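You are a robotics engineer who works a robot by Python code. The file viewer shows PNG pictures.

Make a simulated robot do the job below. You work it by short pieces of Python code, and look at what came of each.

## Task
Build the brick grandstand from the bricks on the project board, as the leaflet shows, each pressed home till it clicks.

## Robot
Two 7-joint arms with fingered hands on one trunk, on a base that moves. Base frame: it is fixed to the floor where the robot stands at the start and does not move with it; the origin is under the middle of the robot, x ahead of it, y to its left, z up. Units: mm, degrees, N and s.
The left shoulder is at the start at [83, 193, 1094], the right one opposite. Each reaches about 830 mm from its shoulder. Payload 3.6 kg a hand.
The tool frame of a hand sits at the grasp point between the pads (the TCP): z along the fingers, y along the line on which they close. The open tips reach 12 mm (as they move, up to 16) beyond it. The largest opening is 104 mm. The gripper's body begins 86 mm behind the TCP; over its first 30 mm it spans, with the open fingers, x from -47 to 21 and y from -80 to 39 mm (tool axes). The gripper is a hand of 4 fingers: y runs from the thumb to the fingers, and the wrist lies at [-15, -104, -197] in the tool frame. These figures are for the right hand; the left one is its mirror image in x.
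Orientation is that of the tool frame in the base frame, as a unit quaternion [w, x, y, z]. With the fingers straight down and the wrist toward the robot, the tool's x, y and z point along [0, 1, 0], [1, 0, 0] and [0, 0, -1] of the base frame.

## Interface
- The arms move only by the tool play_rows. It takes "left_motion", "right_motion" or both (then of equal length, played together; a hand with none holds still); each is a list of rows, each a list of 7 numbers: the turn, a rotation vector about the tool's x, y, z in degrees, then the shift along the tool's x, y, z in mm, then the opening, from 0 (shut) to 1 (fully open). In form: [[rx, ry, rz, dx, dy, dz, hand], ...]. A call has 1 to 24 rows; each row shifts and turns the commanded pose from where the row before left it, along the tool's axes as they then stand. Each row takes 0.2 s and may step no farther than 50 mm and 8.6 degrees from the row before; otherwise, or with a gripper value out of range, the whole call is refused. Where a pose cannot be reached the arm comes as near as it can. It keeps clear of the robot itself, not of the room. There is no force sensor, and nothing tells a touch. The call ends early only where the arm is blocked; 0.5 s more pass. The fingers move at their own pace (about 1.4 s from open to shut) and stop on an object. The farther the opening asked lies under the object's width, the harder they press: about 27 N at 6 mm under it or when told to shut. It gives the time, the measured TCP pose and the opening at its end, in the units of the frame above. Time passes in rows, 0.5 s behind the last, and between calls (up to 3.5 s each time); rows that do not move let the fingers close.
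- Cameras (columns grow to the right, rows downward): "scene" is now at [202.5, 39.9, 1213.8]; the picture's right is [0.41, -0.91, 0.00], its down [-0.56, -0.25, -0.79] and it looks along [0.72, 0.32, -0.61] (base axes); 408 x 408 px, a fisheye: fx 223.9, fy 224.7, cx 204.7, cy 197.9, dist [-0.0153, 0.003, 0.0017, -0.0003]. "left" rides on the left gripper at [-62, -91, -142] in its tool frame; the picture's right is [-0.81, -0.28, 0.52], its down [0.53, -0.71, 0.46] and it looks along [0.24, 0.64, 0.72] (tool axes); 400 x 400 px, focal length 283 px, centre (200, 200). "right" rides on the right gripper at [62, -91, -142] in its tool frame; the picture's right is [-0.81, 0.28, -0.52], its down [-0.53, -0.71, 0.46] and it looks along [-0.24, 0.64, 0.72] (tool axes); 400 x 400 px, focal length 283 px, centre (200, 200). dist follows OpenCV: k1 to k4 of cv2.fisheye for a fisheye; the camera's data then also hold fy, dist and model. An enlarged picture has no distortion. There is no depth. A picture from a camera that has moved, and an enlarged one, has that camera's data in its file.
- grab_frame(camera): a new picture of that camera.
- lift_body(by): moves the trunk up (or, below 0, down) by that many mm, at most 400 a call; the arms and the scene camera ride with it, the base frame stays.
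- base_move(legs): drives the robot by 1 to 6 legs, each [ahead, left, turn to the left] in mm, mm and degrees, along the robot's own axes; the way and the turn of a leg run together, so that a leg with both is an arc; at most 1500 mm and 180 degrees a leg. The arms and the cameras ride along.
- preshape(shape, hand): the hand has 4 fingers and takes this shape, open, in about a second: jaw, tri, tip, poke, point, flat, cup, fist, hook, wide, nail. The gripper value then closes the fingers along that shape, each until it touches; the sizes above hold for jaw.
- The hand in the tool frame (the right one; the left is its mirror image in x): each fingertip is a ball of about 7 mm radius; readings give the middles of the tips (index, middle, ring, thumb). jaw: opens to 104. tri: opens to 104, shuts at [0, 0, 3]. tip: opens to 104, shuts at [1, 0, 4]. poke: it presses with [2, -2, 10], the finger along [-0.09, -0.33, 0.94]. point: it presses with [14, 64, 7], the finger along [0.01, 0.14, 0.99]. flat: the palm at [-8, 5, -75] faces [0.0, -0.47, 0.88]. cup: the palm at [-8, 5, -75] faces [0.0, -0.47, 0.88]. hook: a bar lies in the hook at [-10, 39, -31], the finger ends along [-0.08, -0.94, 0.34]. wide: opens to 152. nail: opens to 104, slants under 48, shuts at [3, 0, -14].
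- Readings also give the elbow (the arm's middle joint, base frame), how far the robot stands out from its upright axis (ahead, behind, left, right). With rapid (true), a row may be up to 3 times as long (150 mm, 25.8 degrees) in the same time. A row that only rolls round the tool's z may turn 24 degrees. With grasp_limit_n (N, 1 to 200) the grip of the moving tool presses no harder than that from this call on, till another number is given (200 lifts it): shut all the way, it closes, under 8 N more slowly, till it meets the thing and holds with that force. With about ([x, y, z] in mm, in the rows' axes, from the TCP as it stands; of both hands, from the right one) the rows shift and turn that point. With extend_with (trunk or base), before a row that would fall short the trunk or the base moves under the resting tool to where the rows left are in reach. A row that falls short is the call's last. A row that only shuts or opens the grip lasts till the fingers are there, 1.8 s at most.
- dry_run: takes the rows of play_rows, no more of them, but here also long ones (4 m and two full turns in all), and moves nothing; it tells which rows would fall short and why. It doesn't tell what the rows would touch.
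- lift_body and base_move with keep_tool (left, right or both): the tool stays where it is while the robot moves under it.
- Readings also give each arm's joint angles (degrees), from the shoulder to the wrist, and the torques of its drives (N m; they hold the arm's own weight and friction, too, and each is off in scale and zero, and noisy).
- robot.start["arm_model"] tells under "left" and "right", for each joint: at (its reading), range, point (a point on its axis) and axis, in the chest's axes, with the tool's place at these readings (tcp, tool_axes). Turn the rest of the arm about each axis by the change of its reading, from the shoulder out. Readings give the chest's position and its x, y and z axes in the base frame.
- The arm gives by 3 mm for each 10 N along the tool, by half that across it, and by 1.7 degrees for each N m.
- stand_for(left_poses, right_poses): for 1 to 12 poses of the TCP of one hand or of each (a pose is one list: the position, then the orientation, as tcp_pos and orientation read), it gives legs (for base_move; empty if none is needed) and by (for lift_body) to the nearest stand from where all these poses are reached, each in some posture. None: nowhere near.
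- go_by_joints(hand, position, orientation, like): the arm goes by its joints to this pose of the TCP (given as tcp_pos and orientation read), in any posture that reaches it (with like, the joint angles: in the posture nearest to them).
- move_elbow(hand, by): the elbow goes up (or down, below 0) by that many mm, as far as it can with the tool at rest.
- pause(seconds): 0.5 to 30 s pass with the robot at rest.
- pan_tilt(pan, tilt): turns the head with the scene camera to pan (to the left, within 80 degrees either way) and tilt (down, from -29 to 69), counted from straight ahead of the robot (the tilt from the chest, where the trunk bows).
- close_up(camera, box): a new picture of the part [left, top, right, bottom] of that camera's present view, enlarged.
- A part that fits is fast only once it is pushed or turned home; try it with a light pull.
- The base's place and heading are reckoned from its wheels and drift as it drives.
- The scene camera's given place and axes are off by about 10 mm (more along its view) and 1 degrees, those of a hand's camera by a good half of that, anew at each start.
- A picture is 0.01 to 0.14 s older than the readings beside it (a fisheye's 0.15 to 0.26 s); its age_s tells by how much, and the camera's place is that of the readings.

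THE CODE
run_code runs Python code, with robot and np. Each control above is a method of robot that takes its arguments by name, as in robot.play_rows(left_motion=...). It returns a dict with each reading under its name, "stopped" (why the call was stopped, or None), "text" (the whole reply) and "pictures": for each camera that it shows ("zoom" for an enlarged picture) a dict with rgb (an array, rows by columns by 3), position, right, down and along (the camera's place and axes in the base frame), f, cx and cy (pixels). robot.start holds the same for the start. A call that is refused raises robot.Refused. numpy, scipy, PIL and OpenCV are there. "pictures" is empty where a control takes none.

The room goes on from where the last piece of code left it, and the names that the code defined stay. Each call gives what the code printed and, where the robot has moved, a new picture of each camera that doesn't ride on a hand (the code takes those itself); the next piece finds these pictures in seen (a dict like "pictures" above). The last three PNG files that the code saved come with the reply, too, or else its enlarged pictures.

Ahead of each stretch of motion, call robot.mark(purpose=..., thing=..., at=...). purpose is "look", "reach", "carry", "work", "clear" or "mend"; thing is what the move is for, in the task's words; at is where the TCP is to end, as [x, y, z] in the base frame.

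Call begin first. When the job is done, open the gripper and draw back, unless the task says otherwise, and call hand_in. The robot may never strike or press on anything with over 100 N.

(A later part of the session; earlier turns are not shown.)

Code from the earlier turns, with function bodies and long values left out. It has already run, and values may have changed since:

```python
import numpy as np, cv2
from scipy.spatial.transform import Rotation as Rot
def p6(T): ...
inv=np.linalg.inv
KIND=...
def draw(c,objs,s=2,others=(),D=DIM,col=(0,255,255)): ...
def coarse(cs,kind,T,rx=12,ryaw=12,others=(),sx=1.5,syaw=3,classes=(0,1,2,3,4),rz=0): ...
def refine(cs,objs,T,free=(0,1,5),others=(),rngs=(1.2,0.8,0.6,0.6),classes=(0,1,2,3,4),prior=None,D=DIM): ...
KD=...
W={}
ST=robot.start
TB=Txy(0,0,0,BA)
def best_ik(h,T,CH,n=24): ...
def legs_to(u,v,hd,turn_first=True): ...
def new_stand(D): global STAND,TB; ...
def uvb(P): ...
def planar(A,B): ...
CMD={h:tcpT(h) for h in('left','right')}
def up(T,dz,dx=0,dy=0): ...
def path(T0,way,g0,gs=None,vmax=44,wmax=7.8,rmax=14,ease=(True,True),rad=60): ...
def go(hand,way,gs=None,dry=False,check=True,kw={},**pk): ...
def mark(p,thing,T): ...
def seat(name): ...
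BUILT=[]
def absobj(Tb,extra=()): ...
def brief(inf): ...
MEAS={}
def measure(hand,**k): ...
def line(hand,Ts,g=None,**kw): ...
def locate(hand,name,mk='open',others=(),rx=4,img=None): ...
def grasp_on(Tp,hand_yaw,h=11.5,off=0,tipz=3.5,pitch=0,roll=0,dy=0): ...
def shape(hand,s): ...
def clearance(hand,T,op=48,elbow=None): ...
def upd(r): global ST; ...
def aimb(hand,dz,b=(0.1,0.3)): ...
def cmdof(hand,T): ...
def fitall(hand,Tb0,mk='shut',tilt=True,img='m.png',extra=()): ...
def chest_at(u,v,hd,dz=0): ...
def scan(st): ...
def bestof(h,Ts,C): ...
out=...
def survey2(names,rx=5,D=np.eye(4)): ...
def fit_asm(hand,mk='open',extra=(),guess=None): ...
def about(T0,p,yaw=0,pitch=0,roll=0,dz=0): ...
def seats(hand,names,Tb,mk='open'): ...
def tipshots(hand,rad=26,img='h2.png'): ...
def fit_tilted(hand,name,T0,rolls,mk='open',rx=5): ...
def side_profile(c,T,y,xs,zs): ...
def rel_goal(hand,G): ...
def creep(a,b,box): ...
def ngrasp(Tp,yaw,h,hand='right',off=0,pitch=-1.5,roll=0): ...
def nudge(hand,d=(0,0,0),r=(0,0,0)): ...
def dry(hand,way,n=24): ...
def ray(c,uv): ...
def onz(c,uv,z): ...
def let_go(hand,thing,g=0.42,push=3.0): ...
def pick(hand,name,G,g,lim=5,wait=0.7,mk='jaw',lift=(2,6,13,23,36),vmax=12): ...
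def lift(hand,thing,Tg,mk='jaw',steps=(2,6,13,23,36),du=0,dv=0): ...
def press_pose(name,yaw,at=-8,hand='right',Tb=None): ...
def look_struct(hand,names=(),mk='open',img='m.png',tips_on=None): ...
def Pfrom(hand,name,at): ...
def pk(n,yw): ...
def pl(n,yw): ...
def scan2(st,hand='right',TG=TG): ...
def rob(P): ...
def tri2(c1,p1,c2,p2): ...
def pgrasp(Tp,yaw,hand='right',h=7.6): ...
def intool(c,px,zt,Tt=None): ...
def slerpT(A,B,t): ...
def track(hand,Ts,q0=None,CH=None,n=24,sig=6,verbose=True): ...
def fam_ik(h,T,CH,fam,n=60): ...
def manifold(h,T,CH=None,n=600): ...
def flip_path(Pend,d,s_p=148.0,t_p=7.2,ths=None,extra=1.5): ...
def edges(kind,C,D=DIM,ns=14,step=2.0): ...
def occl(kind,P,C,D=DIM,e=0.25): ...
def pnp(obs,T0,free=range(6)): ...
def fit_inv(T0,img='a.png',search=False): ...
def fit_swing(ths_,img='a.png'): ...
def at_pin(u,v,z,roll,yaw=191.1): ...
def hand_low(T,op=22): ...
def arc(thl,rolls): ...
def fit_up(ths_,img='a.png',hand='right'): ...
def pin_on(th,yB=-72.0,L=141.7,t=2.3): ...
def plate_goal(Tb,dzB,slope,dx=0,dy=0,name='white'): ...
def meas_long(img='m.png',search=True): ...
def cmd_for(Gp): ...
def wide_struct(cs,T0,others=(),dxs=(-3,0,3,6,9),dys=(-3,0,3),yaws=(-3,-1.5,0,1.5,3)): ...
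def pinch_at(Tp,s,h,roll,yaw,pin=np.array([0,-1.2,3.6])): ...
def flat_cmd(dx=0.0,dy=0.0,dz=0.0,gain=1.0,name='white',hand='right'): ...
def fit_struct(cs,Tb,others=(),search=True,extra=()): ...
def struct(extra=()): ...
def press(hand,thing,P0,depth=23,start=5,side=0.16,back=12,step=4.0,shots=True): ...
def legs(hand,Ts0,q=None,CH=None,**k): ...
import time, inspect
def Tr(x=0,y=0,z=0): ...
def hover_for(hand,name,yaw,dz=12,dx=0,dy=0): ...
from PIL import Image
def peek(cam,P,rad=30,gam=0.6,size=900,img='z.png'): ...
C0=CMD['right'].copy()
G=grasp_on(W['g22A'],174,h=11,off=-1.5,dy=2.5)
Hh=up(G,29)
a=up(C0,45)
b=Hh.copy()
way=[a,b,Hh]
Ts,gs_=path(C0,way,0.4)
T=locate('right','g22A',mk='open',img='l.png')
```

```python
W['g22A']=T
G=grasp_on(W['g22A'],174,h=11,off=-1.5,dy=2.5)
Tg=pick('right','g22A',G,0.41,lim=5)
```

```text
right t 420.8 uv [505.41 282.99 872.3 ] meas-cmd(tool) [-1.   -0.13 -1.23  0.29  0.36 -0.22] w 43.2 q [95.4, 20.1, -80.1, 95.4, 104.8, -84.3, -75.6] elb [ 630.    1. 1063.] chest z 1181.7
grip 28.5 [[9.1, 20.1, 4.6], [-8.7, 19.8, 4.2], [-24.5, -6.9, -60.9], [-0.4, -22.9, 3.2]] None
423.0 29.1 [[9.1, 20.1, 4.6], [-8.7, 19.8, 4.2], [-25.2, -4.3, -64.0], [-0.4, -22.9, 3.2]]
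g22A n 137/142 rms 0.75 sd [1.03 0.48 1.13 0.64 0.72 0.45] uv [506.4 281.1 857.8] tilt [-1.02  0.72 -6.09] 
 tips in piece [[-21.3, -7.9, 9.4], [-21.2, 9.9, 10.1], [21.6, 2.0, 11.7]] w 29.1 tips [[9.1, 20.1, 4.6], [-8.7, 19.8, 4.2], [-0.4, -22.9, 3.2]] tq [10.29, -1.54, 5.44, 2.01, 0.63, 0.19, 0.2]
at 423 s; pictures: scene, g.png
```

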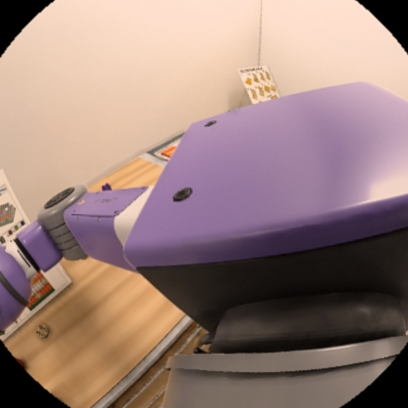

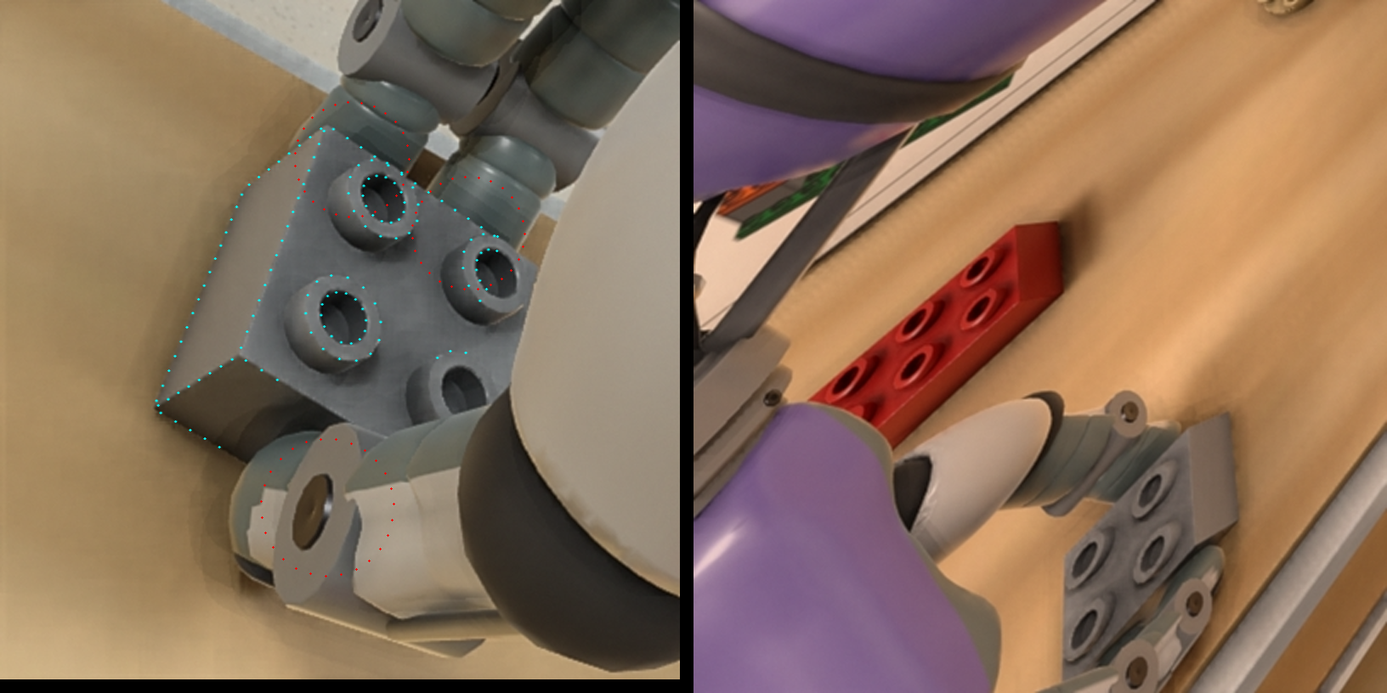

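```python
r=lift('right','grey 2x2 brick',Tg)
H=hover_for('right','g22A',96,12,1.5,0)
print(np.round(uvb(H[:3,3]),1), np.round(np.degrees(np.arctan2(*( (TB[:3,:3].T@H[:3,1])[[1,0]]))),1))
C0=CMD['right'].copy()
mid1=slerpT(C0,H,0.15); mid1[2,3]=H[2,3]+15
mid2=up(H,20)
way=[mid1,mid2,H]
d=dry('right',way)
```

```text
right t 424.3 uv [505.63 282.71 907.9 ] meas-cmd(tool) [-0.74 -0.38 -0.83  0.3   0.2  -0.22] w 29.1 q [99.0, 20.2, -78.4, 97.3, 108.1, -86.0, -72.7] elb [ 635.   -2. 1081.] chest z 1181.6
g22A n 137/143 rms 0.68 sd [0.9  0.44 1.02 0.57 0.7  0.43] uv [506.6 280.2 894.1] tilt [-1.51  0.65 -5.99] 
 tips in piece [[-21.2, -7.9, 9.5], [-21.1, 9.9, 10.4], [21.7, 1.9, 11.8]] w 29.1 tips [[9.1, 20.1, 4.6], [-8.7, 19.8, 4.2], [-0.4, -22.9, 3.2]] tq [10.08, -1.78, 4.82, 1.53, 0.67, 0.25, 0.19]
moved in hand [-0.1  -0.05 -0.16 -0.47 -0.02  0.05]
[[ 591.3 -213.   928.5]] 96.0
every row is in reach
right fingertips at the last pose, as now bent (base frame): [[615.0, 8.0, 927.0], [631.0, 16.0, 928.0], [654.0, 0.0, 997.0], [641.0, -27.0, 929.0]]
at 424 s; pictures: scene, h.png
```

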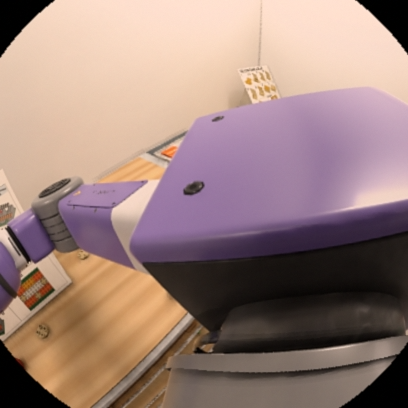

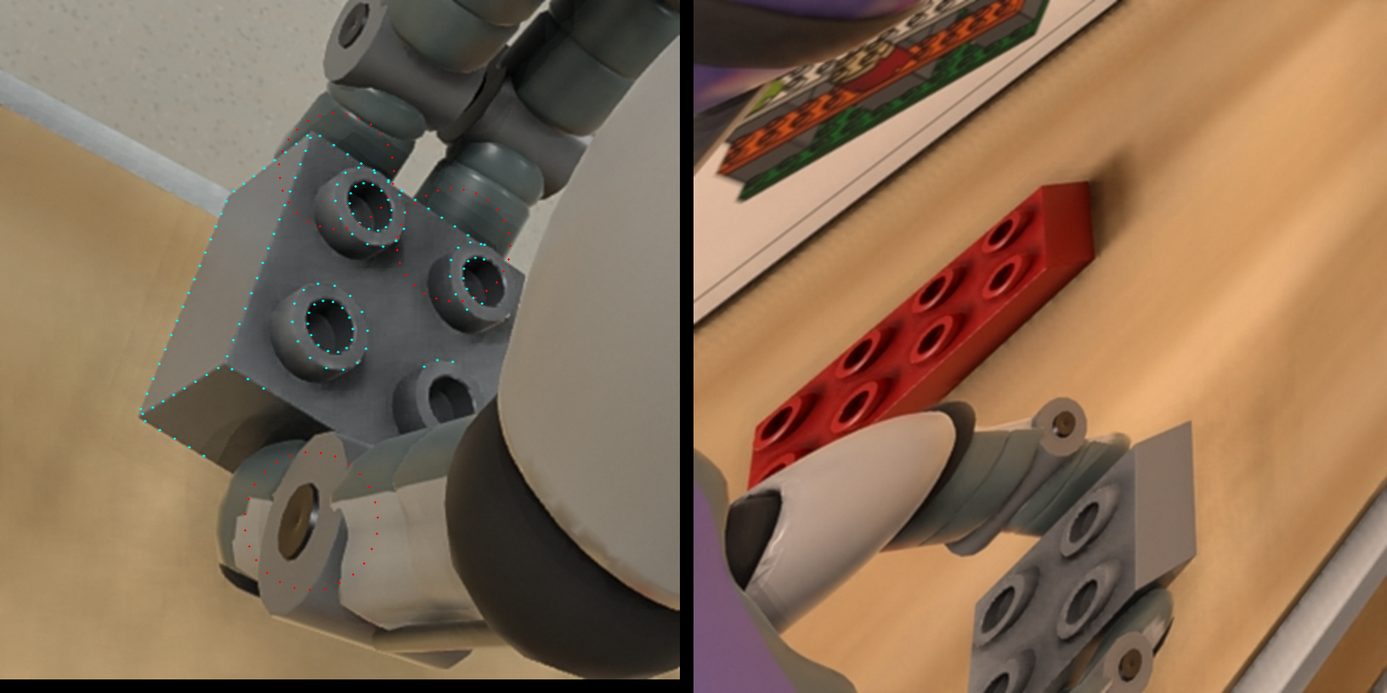

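```python
mid=slerpT(C0,H,0.5); mid[2,3]=H[2,3]+22; mid[:3,3]+=TB[:3,0]*45
way=[mid1,mid,mid2,H]
d=dry('right',way)
mark('carry','grey 2x2 brick',H)
go('right',way,vmax=36)
measure('right',scene=False)
```

```text
every row is in reach
right fingertips at the last pose, as now bent (base frame): [[614.0, 8.0, 927.0], [631.0, 16.0, 927.0], [654.0, 0.0, 996.0], [640.0, -27.0, 929.0]]
18 rows: every row is in reach
right t 428.4 uv [ 592.14 -212.92  931.8 ] meas-cmd(tool) [-0.92 -0.05 -3.29  0.24  0.15 -0.22] w 28.3 q [90.9, 123.4, -85.5, 114.2, 135.8, -64.8, -96.6] elb [ 352. -362. 1238.] chest z 1179.8
held n 265/289 rms 0.66 sd [0.71 0.36 0.8  0.46 0.57 0.32] moved in hand [ 0.94  0.32  0.66  3.99  0.15 -1.42]
struct n 1568/1777 rms 0.89 sd [0.06 0.08 0.14 0.08 0.08 0.04] vs map [-0.55  1.65  0.61 -0.04  0.05  0.35]
ERR hand cam [ 3.38 -2.18 14.94  0.12 -4.08 -1.55]
at 428 s; pictures: scene, m.png
```

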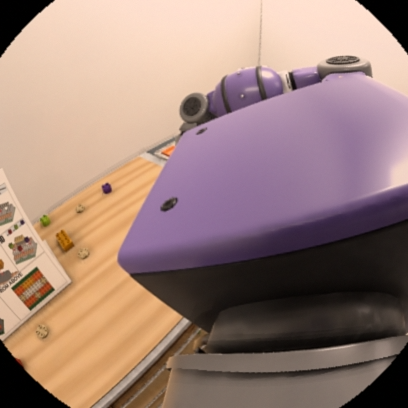

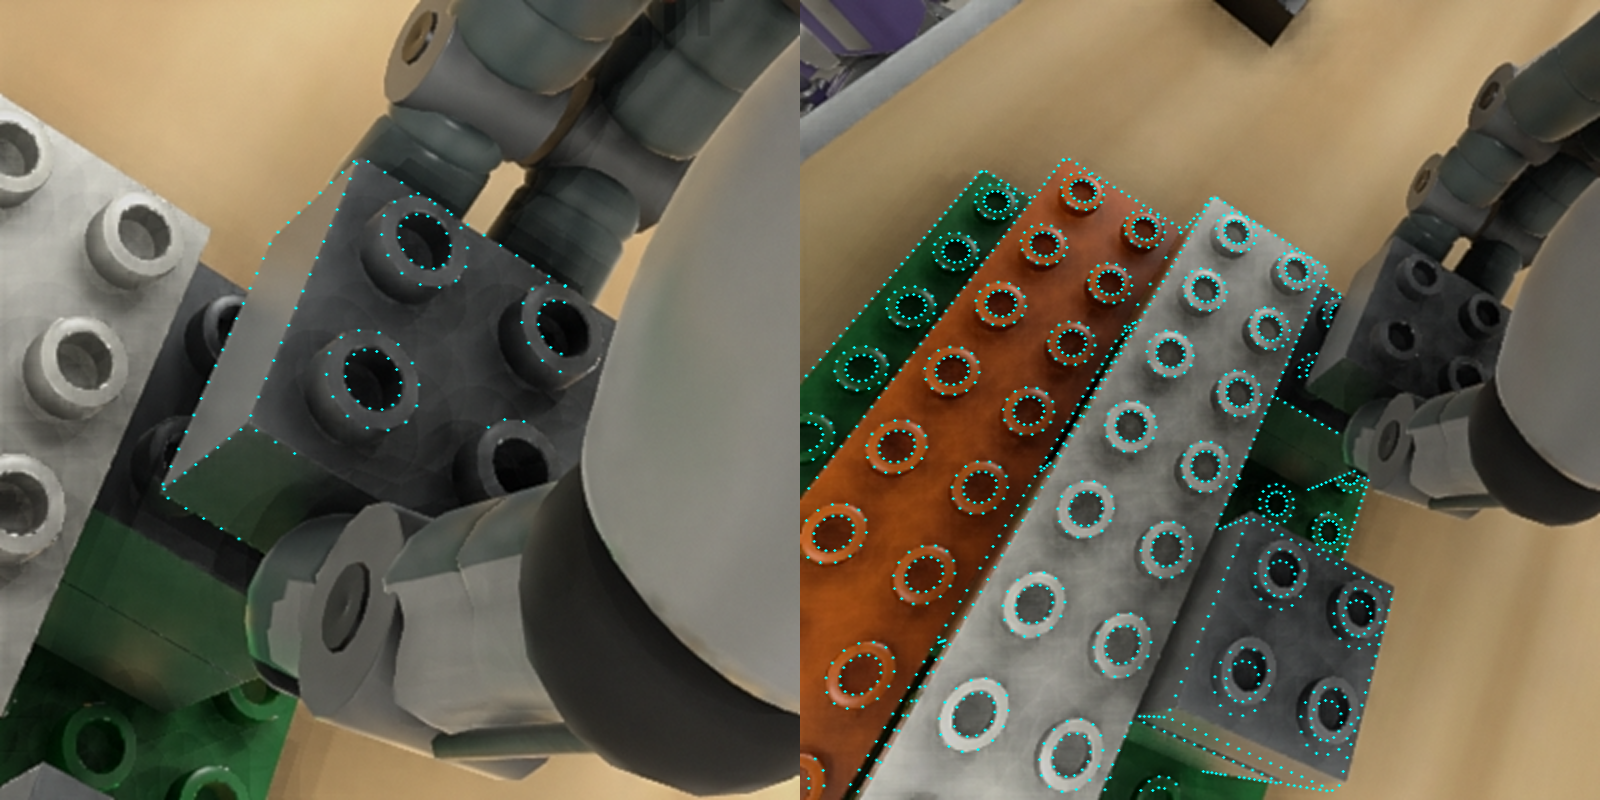

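```python
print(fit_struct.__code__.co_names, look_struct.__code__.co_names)
A=aimb('right',5.0,b=(1.2,0.3))
line('right',[slerpT(CMD['right'],A,0.6),A])
measure('right',scene=False)
```

```text
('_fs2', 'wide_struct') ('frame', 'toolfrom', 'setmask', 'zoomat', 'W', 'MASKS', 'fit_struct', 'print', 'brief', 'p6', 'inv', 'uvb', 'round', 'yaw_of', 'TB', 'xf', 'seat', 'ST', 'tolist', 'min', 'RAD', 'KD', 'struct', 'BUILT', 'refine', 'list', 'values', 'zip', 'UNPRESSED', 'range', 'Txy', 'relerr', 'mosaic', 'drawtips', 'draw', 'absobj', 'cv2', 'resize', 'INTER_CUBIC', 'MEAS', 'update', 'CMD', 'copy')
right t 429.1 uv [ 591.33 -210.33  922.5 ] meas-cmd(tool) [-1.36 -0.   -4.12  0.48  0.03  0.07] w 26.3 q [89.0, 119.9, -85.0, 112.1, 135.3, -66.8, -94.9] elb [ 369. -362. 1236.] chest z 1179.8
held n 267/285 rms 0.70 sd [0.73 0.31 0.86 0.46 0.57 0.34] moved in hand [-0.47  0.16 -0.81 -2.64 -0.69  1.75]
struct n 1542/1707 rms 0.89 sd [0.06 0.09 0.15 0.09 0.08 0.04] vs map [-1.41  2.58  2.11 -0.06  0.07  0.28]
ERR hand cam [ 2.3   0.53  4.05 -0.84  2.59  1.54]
at 429 s; pictures: scene, m.png
```

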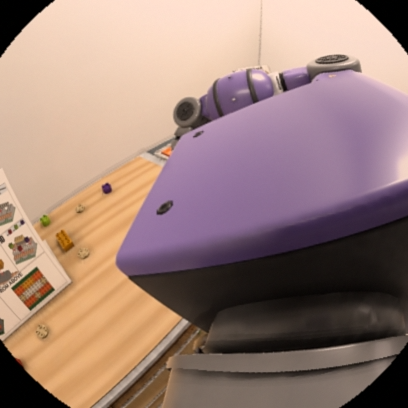

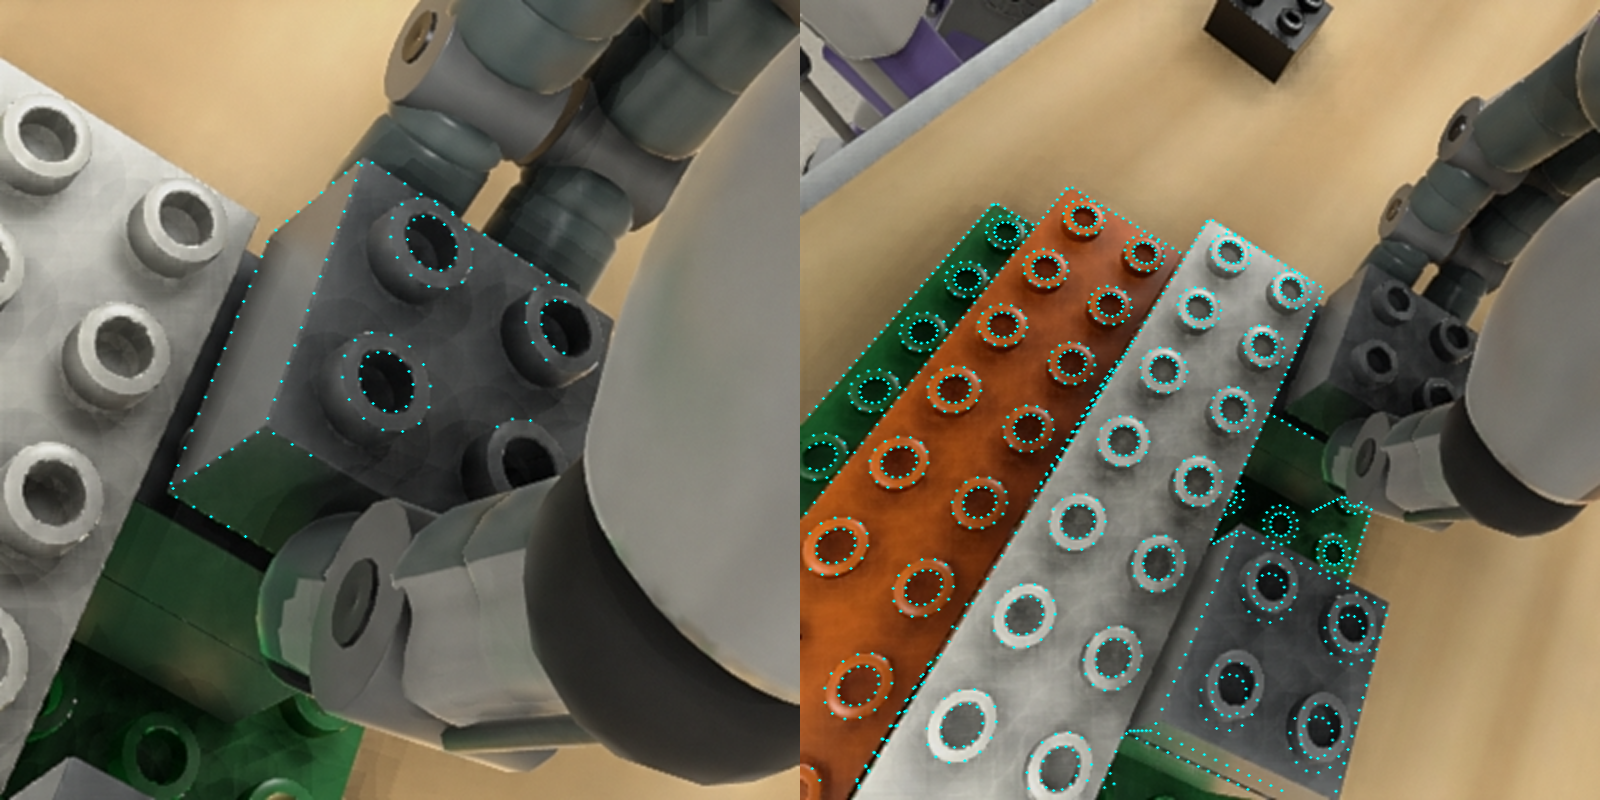

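```python
A=nudge('right',(-2.5,-0.3,1.5),(0.8,-2.6,-1.4)); B=A.copy(); B[2,3]-=3.8
line('right',[A,A,B])
measure('right',scene=False)
```

```text
right t 430.0 uv [ 587.44 -210.29  922.1 ] meas-cmd(tool) [-0.82  1.07 -5.86  0.07  0.02 -0.03] w 26.3 q [90.5, 122.3, -87.4, 113.5, 136.2, -64.1, -97.3] elb [ 352. -362. 1237.] chest z 1179.9
held n 262/281 rms 0.68 sd [0.82 0.39 0.91 0.48 0.61 0.35] moved in hand [-0.32  0.42  0.26  0.6   1.03 -0.01]
struct n 1485/1689 rms 0.89 sd [0.07 0.1  0.15 0.09 0.08 0.05] vs map [-1.84  2.22  3.41 -0.02  0.05  0.5 ]
ERR hand cam [ 0.67  0.55  2.59  1.07 -0.56 -0.12]
at 430 s; pictures: scene, m.png
```

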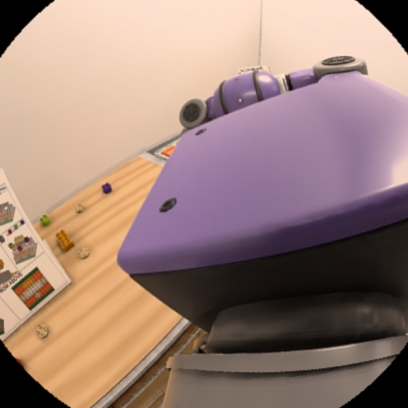

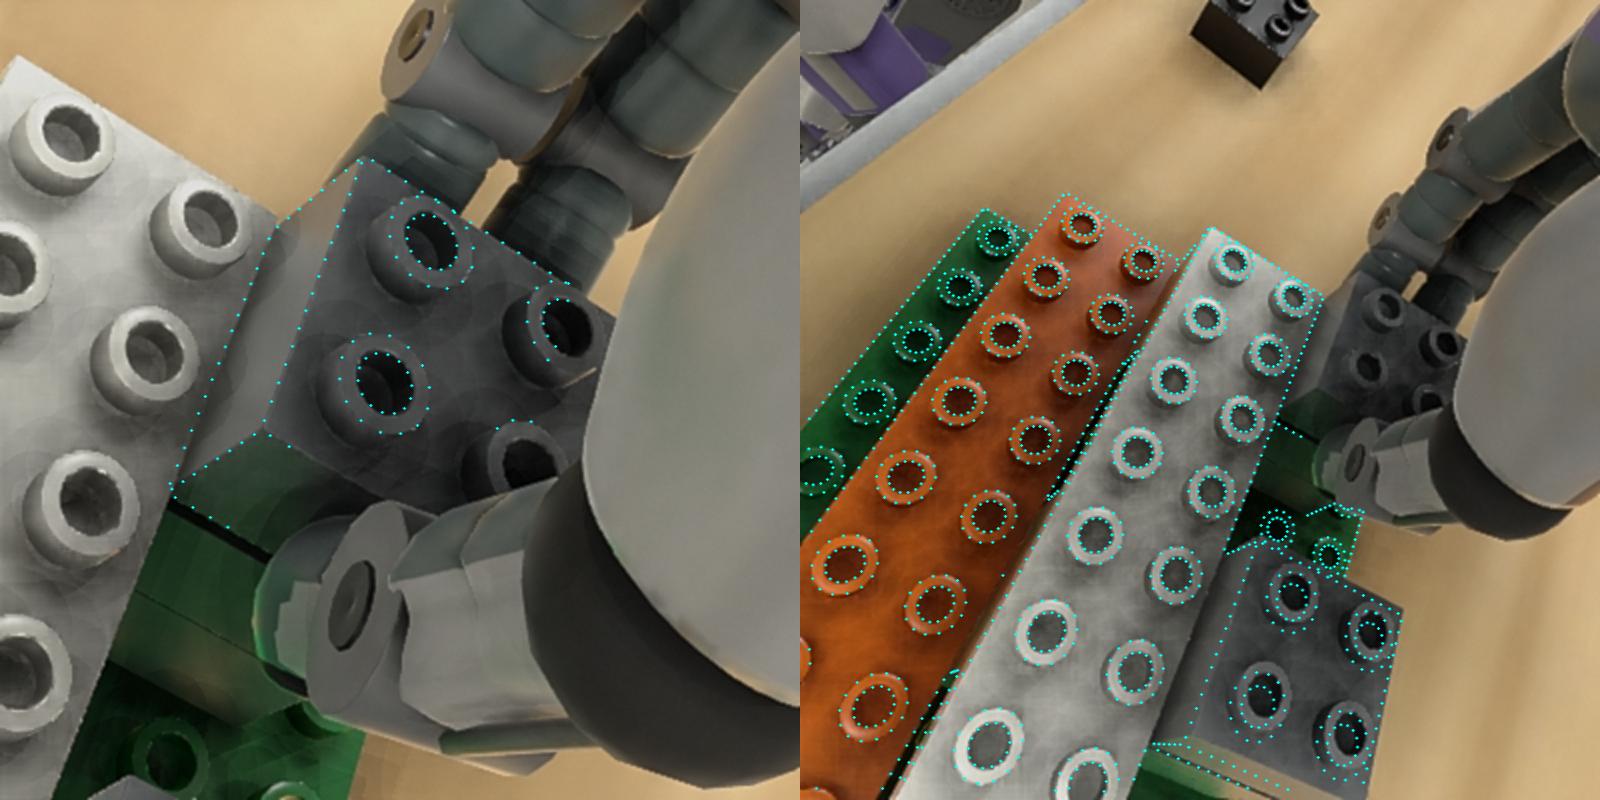

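```python
r=let_go('right','grey 2x2 brick',g=0.39,push=0.5)
look_struct('right',['g22A','g22B'])
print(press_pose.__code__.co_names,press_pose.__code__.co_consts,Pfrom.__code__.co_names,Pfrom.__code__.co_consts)
```

```text
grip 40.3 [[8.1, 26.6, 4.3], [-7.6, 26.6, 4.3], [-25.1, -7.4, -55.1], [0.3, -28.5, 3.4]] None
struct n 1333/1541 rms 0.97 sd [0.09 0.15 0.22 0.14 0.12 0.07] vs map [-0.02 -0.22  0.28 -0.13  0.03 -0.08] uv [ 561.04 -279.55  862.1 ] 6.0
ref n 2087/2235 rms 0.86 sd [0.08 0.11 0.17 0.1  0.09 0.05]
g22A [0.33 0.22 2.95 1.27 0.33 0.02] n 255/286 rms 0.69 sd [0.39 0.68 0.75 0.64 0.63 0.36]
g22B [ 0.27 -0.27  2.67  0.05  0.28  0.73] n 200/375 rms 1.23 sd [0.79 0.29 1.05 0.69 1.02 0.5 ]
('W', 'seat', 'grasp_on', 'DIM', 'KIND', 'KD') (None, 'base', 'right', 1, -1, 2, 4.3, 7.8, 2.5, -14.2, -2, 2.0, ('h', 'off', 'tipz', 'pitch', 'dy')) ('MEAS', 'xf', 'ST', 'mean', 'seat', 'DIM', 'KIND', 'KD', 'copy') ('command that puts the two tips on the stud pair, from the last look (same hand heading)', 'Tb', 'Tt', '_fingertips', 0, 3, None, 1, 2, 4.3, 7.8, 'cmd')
at 432 s; pictures: scene, m.png
```

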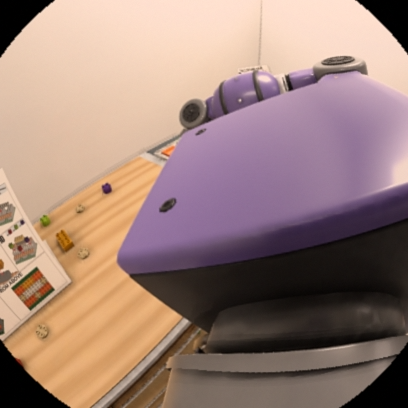

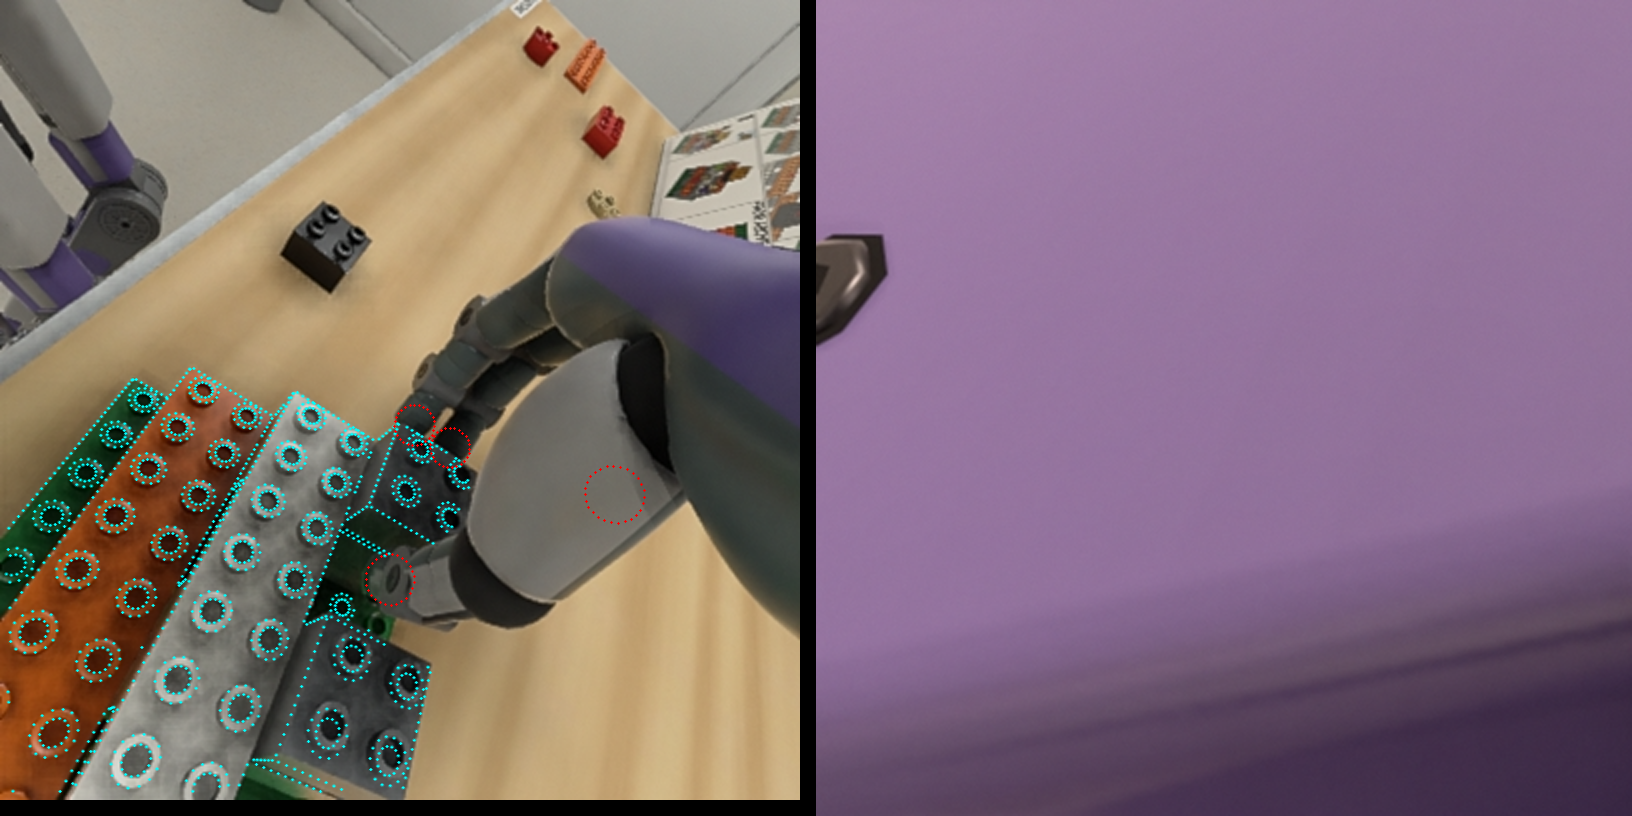

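```python
Pw=(MEAS['Tb']@seat('g22B'))
c,im=peek('right',(Pw@np.array([0,0,14,1]))[:3],34,gam=0.7)
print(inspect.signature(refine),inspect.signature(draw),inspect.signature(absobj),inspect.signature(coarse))
print(refine.__doc__)
```

```text
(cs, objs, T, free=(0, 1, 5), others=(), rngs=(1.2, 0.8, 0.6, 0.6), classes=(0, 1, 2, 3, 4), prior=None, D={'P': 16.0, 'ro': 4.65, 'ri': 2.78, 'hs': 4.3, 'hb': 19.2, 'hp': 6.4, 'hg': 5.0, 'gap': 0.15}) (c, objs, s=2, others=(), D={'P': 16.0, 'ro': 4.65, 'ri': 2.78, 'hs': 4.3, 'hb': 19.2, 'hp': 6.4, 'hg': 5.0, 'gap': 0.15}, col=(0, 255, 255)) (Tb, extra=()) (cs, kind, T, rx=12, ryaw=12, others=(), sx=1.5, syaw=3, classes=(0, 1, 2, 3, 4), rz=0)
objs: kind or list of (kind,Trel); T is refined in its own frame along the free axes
at 432 s; pictures: z.png
```

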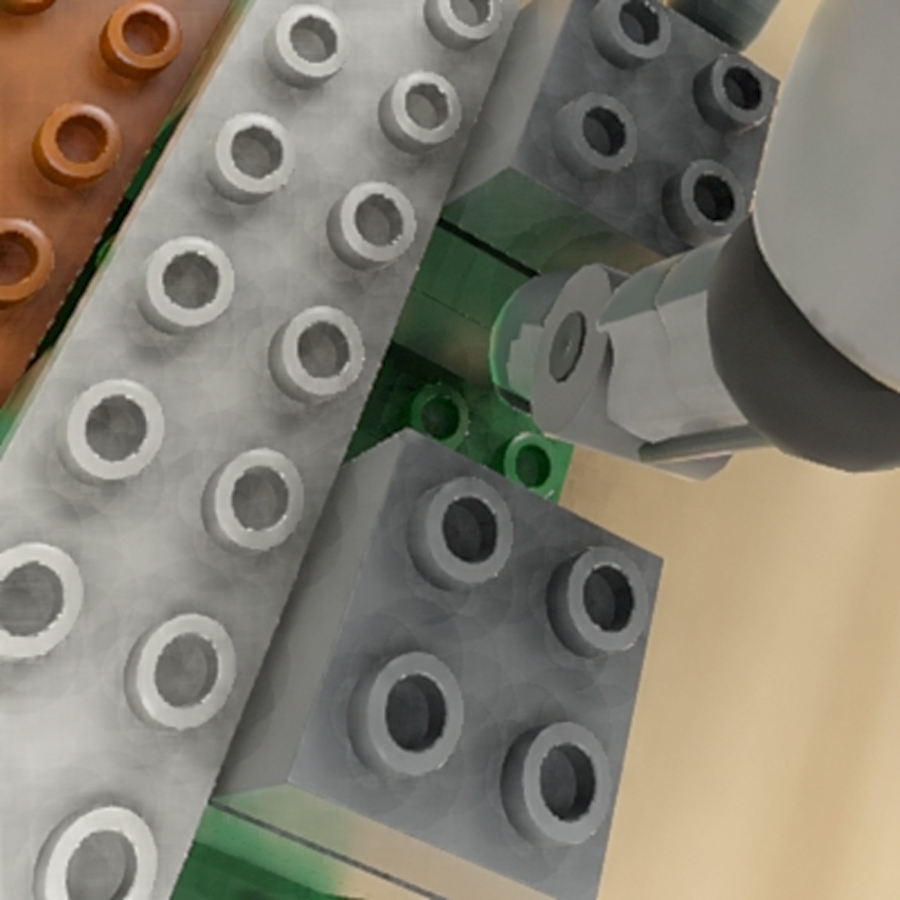

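```python
def fit_piece(cs,name,Tb,starts=None,show=None):
    sv=list(BUILT)
    if name in BUILT: BUILT.remove(name)
    try: oth=absobj(Tb)
    finally: BUILT[:]=sv
    best=None
    for st in (starts or [(dx,dy,dz) for dx in (0,1.2) for dy in (-1.5,0,1.5) for dz in (0,2.5,4)]):
        T0=Tb@Tr(*st)@seat(name)
        try: out=refine(cs,KIND[name],T0,free=(0,1,2,3,4,5),others=oth)
        except Exception as e: print('x',e); continue
        T,info=out[0],out[1]
        sc=info['n']/(0.5+info['rms'])
        if best is None or sc>best[0]: best=(sc,T,info,st)
    _,T,info,st=best
    e=p6(inv(Tb@seat(name))@T)
    print(name,'start',st,'err(piece axes)',np.round(e,2),brief(info))
    if show is not None:
        Image.fromarray(cv2.resize(draw(cs[0],[(KIND[name],T)],others=oth),(900,900))).save(show)
    return T
print(c.keys())
out=refine([c],KIND['g22B'],Pw@Tr(0,0,2.5),free=(0,1,2,3,4,5))
print(type(out),[type(o) for o in out], out[1].keys() if isinstance(out[1],dict) else out[1])
```

```text
dict_keys(['position', 'right', 'down', 'along', 'f', 'cx', 'cy', 'age_s', 'rgb', 'raw', 'cam'])
Traceback (most recent call last):
  File "code310", line 21, in <module>
    out=refine([c],KIND['g22B'],Pw@Tr(0,0,2.5),free=(0,1,2,3,4,5))
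                   ~~~~^^^^^^^^
KeyError: 'g22B'
at 432 s; pictures: none, as the robot has not moved
```

```python
print(KD, KIND)
def fit_piece(cs,name,Tb,starts=None,show=None):
    sv=list(BUILT)
    if name in BUILT: BUILT.remove(name)
    try: oth=absobj(Tb)
    finally: BUILT[:]=sv
    best=None
    for st in (starts or [(dx,dy,dz) for dx in (0,1.2) for dy in (-1.5,0,1.5) for dz in (0,2.5,4)]):
        T0=Tb@Tr(*st)@seat(name)
        try: out=refine(cs,KD[name],T0,free=(0,1,2,3,4,5),others=oth)
        except Exception as e: print('x',e); continue
        T,info=out[0],out[1]
        sc=info['n']/(0.5+info['rms'])
        if best is None or sc>best[0]: best=(sc,T,info,st)
    _,T,info,st=best
    e=p6(inv(Tb@seat(name))@T)
    print(name,'start',st,'err(piece axes)',np.round(e,2),brief(info))
    if show is not None:
        Image.fromarray(cv2.resize(draw(cs[0],[(KD[name],T)],others=oth),(900,900))).save(show)
    return T
out=refine([c],KD['g22B'],Pw@Tr(0,0,2.5),free=(0,1,2,3,4,5))
print(type(out),[type(o) for o in out], out[1].keys() if isinstance(out[1],dict) else out[1])
```

```text
{'orangeA': 'p210', 'red24': 'b24', 'redR': 'rb', 'g22A': 'b22', 'tanA': 'rp', 'g24A': 'b24', 'g24B': 'b24', 'black22': 'b22', 'tanB': 'rp', 'yellow': 'b24', 'lime': 'rb', 'g22B': 'b22', 'tanC': 'rp', 'white': 'p210', 'purple': 'rb', 'g26A': 'b26', 'g26B': 'b26', 'orangeB': 'p210', 'g24C': 'b24', 'g22C': 'b22', 'base': 'base', 'black': 'b24', 'g26C': 'b26'} {'b26': (6, 2, 'hb', 0), 'b24': (4, 2, 'hb', 0), 'b22': (2, 2, 'hb', 0), 'p210': (10, 2, 'hp', 0), 'base': (8, 10, 'hg', 0), 'rb': (2, 2, 'hb', 1), 'rp': (2, 2, 'hp', 1), 'i210': (10, 2, 'hp', 0)}
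<class 'tuple'> [<class 'numpy.ndarray'>, <class 'dict'>] dict_keys(['n', 'tot', 'rms', 'd', 'sd', 'M'])
at 432 s; pictures: none, as the robot has not moved
```

```python
T=fit_piece([c],'g22B',MEAS['Tb'],show='z.png')
```

```text
g22B start (0, 1.5, 2.5) err(piece axes) [ 0.38  0.32  2.98 -3.38 -0.61  0.23] n 193/197 rms 0.74 sd [0.4  0.25 0.54 0.51 0.62 0.33]
at 432 s; pictures: z.png
```

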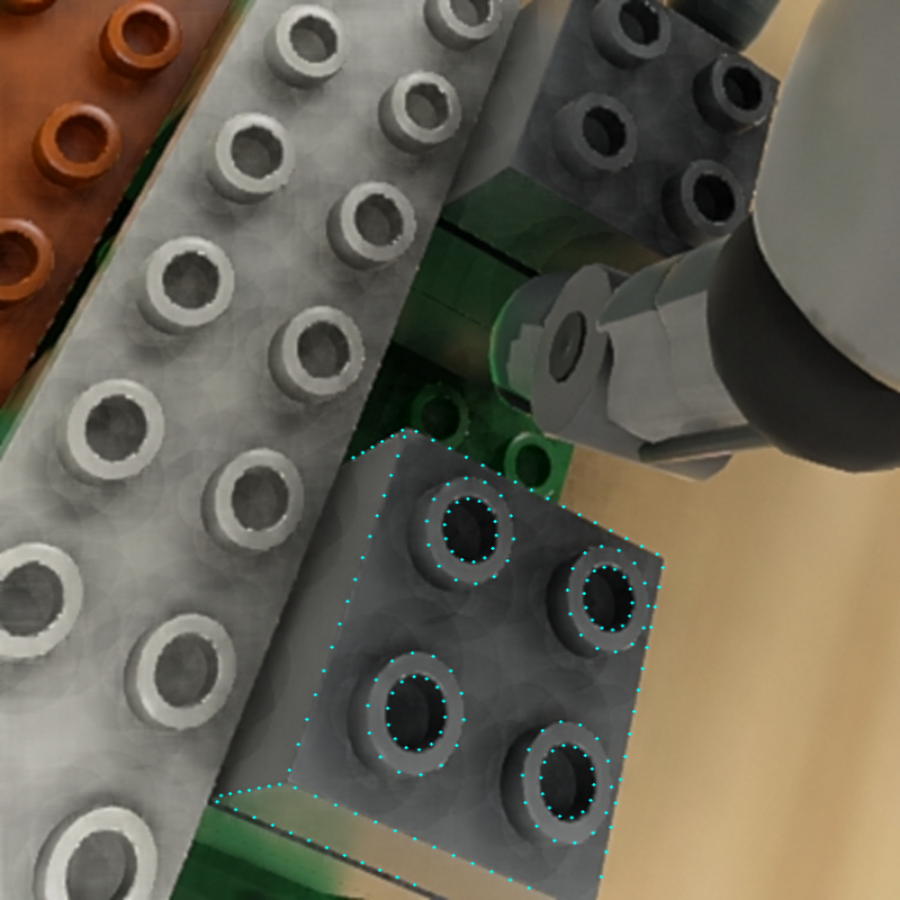

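```python
W['g22B']=W['base']@inv(MEAS['Tb'])@T
def press_diag(name,yaw,turn,hand='right'):
    P=press_pose(name,yaw,at=0,hand=hand)
    p=(W['base']@seat(name))[:3,3]
    Rz=np.eye(4); Rz[:3,:3]=Rot.from_euler('z',turn,degrees=True).as_matrix()
    return Tr(*p)@Rz@Tr(*(-p))@P
C0=CMD['right'].copy()
for turn in (-45,45):
    Ps=[press_diag(n,96,turn) for n in ('g22A','g22B','g22C')]
    print(turn,[np.round(uvb(P[:3,3]),1).tolist() for P in Ps])
    way=[up(C0,28),up(Ps[0],50),up(Ps[0],-20),up(Ps[1],15),up(Ps[1],-20),up(Ps[2],15),up(Ps[2],-20)]
    d=dry('right',way)
    Ts,_=path(C0,way,0.4); r=track('right',Ts,verbose=False); 
```

```text
-45 [[[589.6, -211.9, 922.3]], [[596.4, -275.6, 922.3]], [[603.2, -339.2, 922.3]]]
every row is in reach
right fingertips at the last pose, as now bent (base frame): [[684.0, -94.0, 903.0], [699.0, -99.0, 903.0], [703.0, -139.0, 962.0], [673.0, -148.0, 902.0]]
45 [[[585.7, -208.8, 922.3]], [[592.5, -272.4, 922.3]], [[599.3, -336.1, 922.3]]]
every row is in reach
right fingertips at the last pose, as now bent (base frame): [[650.0, -118.0, 903.0], [655.0, -103.0, 903.0], [695.0, -100.0, 962.0], [704.0, -130.0, 902.0]]
at 432 s; pictures: scene
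```

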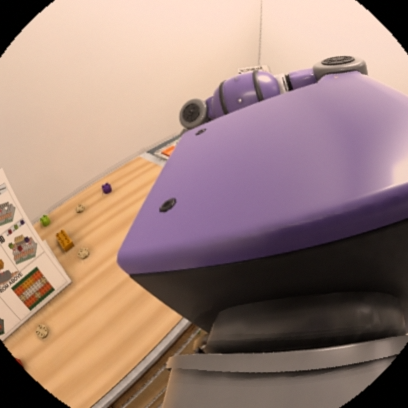

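```python
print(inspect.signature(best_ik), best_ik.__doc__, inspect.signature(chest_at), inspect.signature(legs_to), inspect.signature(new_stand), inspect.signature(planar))
print(ST['robot x, y, heading'],ST['trunk travel left (down, up)'],ST['stands out'])
Gp=pgrasp(W['orangeA'],179); Pl=pgrasp(W['base']@seat('orangeA'),186)
Gp2=pgrasp(W['orangeA'],-1); Pl2=pgrasp(W['base']@seat('orangeA'),6)
for hd in (26.6,35,42,48):
  for (u,v) in ((193,89),(200,150),(200,200)):
    CH=chest_at(u,v,hd,0)
    o=[]
    for T in (Gp,Pl,Gp2,Pl2):
        b=best_ik('right',T,CH)
        o.append(b)
    print(hd,(u,v),[ (np.round(x[0],0) if np.isscalar(x[0]) else np.round(x[1],0)) if x is not None else None for x in o])
```

```text
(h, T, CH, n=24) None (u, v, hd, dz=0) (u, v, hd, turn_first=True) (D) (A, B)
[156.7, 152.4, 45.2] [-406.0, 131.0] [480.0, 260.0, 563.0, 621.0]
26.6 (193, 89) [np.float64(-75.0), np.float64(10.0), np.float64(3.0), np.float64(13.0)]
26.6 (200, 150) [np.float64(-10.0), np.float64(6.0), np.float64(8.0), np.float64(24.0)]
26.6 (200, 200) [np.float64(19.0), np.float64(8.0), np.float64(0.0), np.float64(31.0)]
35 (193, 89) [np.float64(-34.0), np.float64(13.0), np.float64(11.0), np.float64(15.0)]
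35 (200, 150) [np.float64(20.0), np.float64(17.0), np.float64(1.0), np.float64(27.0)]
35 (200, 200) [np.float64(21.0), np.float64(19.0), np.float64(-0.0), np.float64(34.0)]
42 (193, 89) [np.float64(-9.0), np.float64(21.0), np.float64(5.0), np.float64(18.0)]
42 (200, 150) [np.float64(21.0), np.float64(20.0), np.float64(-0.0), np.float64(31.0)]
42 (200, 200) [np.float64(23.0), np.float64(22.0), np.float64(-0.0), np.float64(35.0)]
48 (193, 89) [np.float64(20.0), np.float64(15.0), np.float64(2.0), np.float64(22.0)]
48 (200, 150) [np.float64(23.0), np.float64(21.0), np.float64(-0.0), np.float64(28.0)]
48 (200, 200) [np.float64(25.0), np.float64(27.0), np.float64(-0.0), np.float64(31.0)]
at 432 s; pictures: none, as the robot has not moved
```

```python
for turn in (-45,45):
    Ps=[press_diag(n,96,turn) for n in ('g22A','g22B','g22C')]
    way=[up(C0,28),up(Ps[0],50),up(Ps[0],-5),up(Ps[1],15),up(Ps[1],-5),up(Ps[2],15),up(Ps[2],-5)]
    Ts,_=path(C0,way,0.4); print(turn); r=track('right',Ts); 
```

```text
-45
  m 24 step 2 err 0.0 [ 91. 123. -86. 114. 137. -66. -97.] [ 349. -359. 1240.]
  m 22 step 3 err 0.0 [ 91. 125. -84. 114. 138. -66. -94.] [ 341. -358. 1245.]
  m 19 step 4 err 0.0 [ 91. 128. -84. 116. 139. -62. -90.] [ 327. -357. 1250.]
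  m 17 step 5 err 0.0 [ 90. 130. -85. 118. 140. -58. -85.] [ 314. -354. 1256.]
  m 14 step 5 err 0.0 [ 90. 133. -85. 120. 140. -53. -80.] [ 302. -351. 1263.]
  m 11 step 5 err 0.0 [ 89. 136. -85. 123. 140. -48. -75.] [ 290. -347. 1270.]
  m 9 step 6 err 0.0 [ 89. 138. -86. 125. 139. -43. -70.] [ 280. -343. 1276.]
  m 8 step 6 err 0.0 [ 89. 139. -88. 128. 137. -37. -64.] [ 273. -340. 1278.]
  m 11 step 7 err 0.0 [ 89. 136. -94. 124. 138. -34. -70.] [ 286. -347. 1267.]
  m 11 step 8 err 0.0 [ 89. 136. -94. 116. 145. -41. -78.] [ 285. -347. 1267.]
  m 13 step 8 err 0.0 [ 90. 134. -96. 108. 149. -45. -85.] [ 293. -350. 1261.]
  m 13 step 6 err 0.0 [ 91. 134. -96. 102. 150. -50. -88.] [ 296. -352. 1257.]
  m 15 step 3 err 0.0 [ 93. 132. -98.  99. 149. -52. -89.] [ 298. -355. 1246.]
  m 15 step 1 err 0.0 [ 94. 132. -99.  98. 149. -51. -89.] [ 299. -356. 1241.]
  m 15 step 1 err 0.0 [ 94. 132. -99.  98. 149. -51. -89.] [ 299. -356. 1241.]
  min margin 8, max step 8, max err 0.0
45
  m 24 step 2 err 0.0 [ 91. 123. -86. 114. 137. -66. -97.] [ 349. -359. 1240.]
  m 24 step 4 err 0.0 [ 91. 123. -83. 113. 137. -70. -97.] [ 349. -359. 1241.]
  m 26 step 5 err 0.0 [  89.  121.  -81.  112.  137.  -74. -102.] [ 361. -359. 1240.]
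  m 28 step 5 err 0.0 [  90.  119.  -79.  110.  136.  -80. -105.] [ 371. -359. 1234.]
  m 30 step 5 err 0.0 [  92.  117.  -78.  109.  134.  -85. -108.] [ 381. -360. 1227.]
  m 27 step 5 err 0.0 [  87.  115.  -74.  108.  135.  -88. -113.] [ 394. -356. 1233.]
  m 25 step 5 err 0.0 [  81.  114.  -70.  108.  135.  -90. -118.] [ 407. -353. 1238.]
  m 24 step 5 err 0.0 [  76.  112.  -66.  108.  134.  -91. -123.] [ 419. -349. 1242.]
  m 28 step 6 err 0.0 [  71.  111.  -69.  105.  133.  -87. -129.] [ 430. -346. 1242.]
  m 27 step 9 err 0.0 [  63.  114.  -66.   98.  136.  -88. -138.] [ 432. -341. 1260.]
  m 26 step 8 err 0.0 [  58.  113.  -66.   90.  138.  -89. -146.] [ 440. -337. 1262.]
  m 22 step 6 err 0.0 [  58.  113.  -67.   84.  137.  -93. -150.] [ 441. -338. 1258.]
  m 20 step 3 err 0.0 [  61.  111.  -69.   81.  136.  -95. -152.] [ 442. -340. 1248.]
  m 20 step 1 err 0.0 [  62.  110.  -70.   81.  135.  -94. -152.] [ 444. -341. 1244.]
  m 20 step 1 err 0.0 [  62.  110.  -70.   81.  135.  -94. -152.] [ 444. -341. 1244.]
  min margin 20, max step 9, max err 0.0
at 432 s; pictures: none, as the robot has not moved
```

```python
Ps={n:press_diag(n,96,45) for n in ('g22A','g22B','g22C')}
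mark('reach','grey 2x2 brick',up(Ps['g22A'],10))
go('right',[up(C0,28),up(Ps['g22A'],50)])
shape('right','nail')
C1=CMD['right'].copy()
go('right',[up(Ps['g22A'],11)],gs=[0.08],kw=dict(grasp_limit_n=20),vmax=8)
print(ST['right_grip_width'],ST['right_fingertips'])
```

```text
10 rows: every row is in reach
right t 434.5 uv [ 587.38 -207.    976.4 ] meas-cmd(tool) [-2.45 -0.05 -4.07  0.02  0.44 -0.39] w 40.4 q [89.5, 110.9, -71.2, 107.9, 131.2, -98.1, -117.6] elb [ 412. -355. 1219.] chest z 1179.8
nail 90.0 [[1.1, 57.2, 2.0], [-9.0, -3.5, -46.2], [-24.8, -7.3, -55.4], [-1.0, -57.6, 1.9]] None
8 rows: every row is in reach
right t 437.7 uv [ 586.62 -209.28  936.2 ] meas-cmd(tool) [-0.2  -0.93 -2.9   0.15  0.25 -0.3 ] w 17.5 q [87.5, 109.4, -76.5, 107.3, 129.0, -91.9, -121.3] elb [ 421. -356. 1214.] chest z 1179.8
17.5 [[2.8, 13.8, -14.2], [-9.3, -3.9, -47.1], [-24.8, -7.3, -55.4], [2.7, -15.7, -14.6]]
at 438 s; pictures: scene
```

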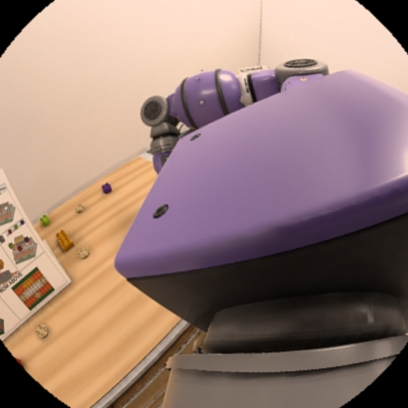

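```python
r=robot.dry_run(right_motion=[[0,0,0,0,0,0,0.08]]); print(r['text'])
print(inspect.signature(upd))
look_struct('right',['g22A'],tips_on='g22A')
```

```text
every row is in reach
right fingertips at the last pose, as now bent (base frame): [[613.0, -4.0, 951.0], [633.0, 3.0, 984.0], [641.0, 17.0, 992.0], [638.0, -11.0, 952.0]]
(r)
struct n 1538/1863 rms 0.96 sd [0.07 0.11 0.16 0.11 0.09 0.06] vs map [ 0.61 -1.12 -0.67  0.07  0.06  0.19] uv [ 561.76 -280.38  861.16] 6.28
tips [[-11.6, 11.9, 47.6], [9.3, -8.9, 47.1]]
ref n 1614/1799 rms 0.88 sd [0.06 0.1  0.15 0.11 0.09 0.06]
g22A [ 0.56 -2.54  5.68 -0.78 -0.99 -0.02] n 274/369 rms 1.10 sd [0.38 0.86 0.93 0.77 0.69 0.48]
at 438 s; pictures: scene, m.png
```

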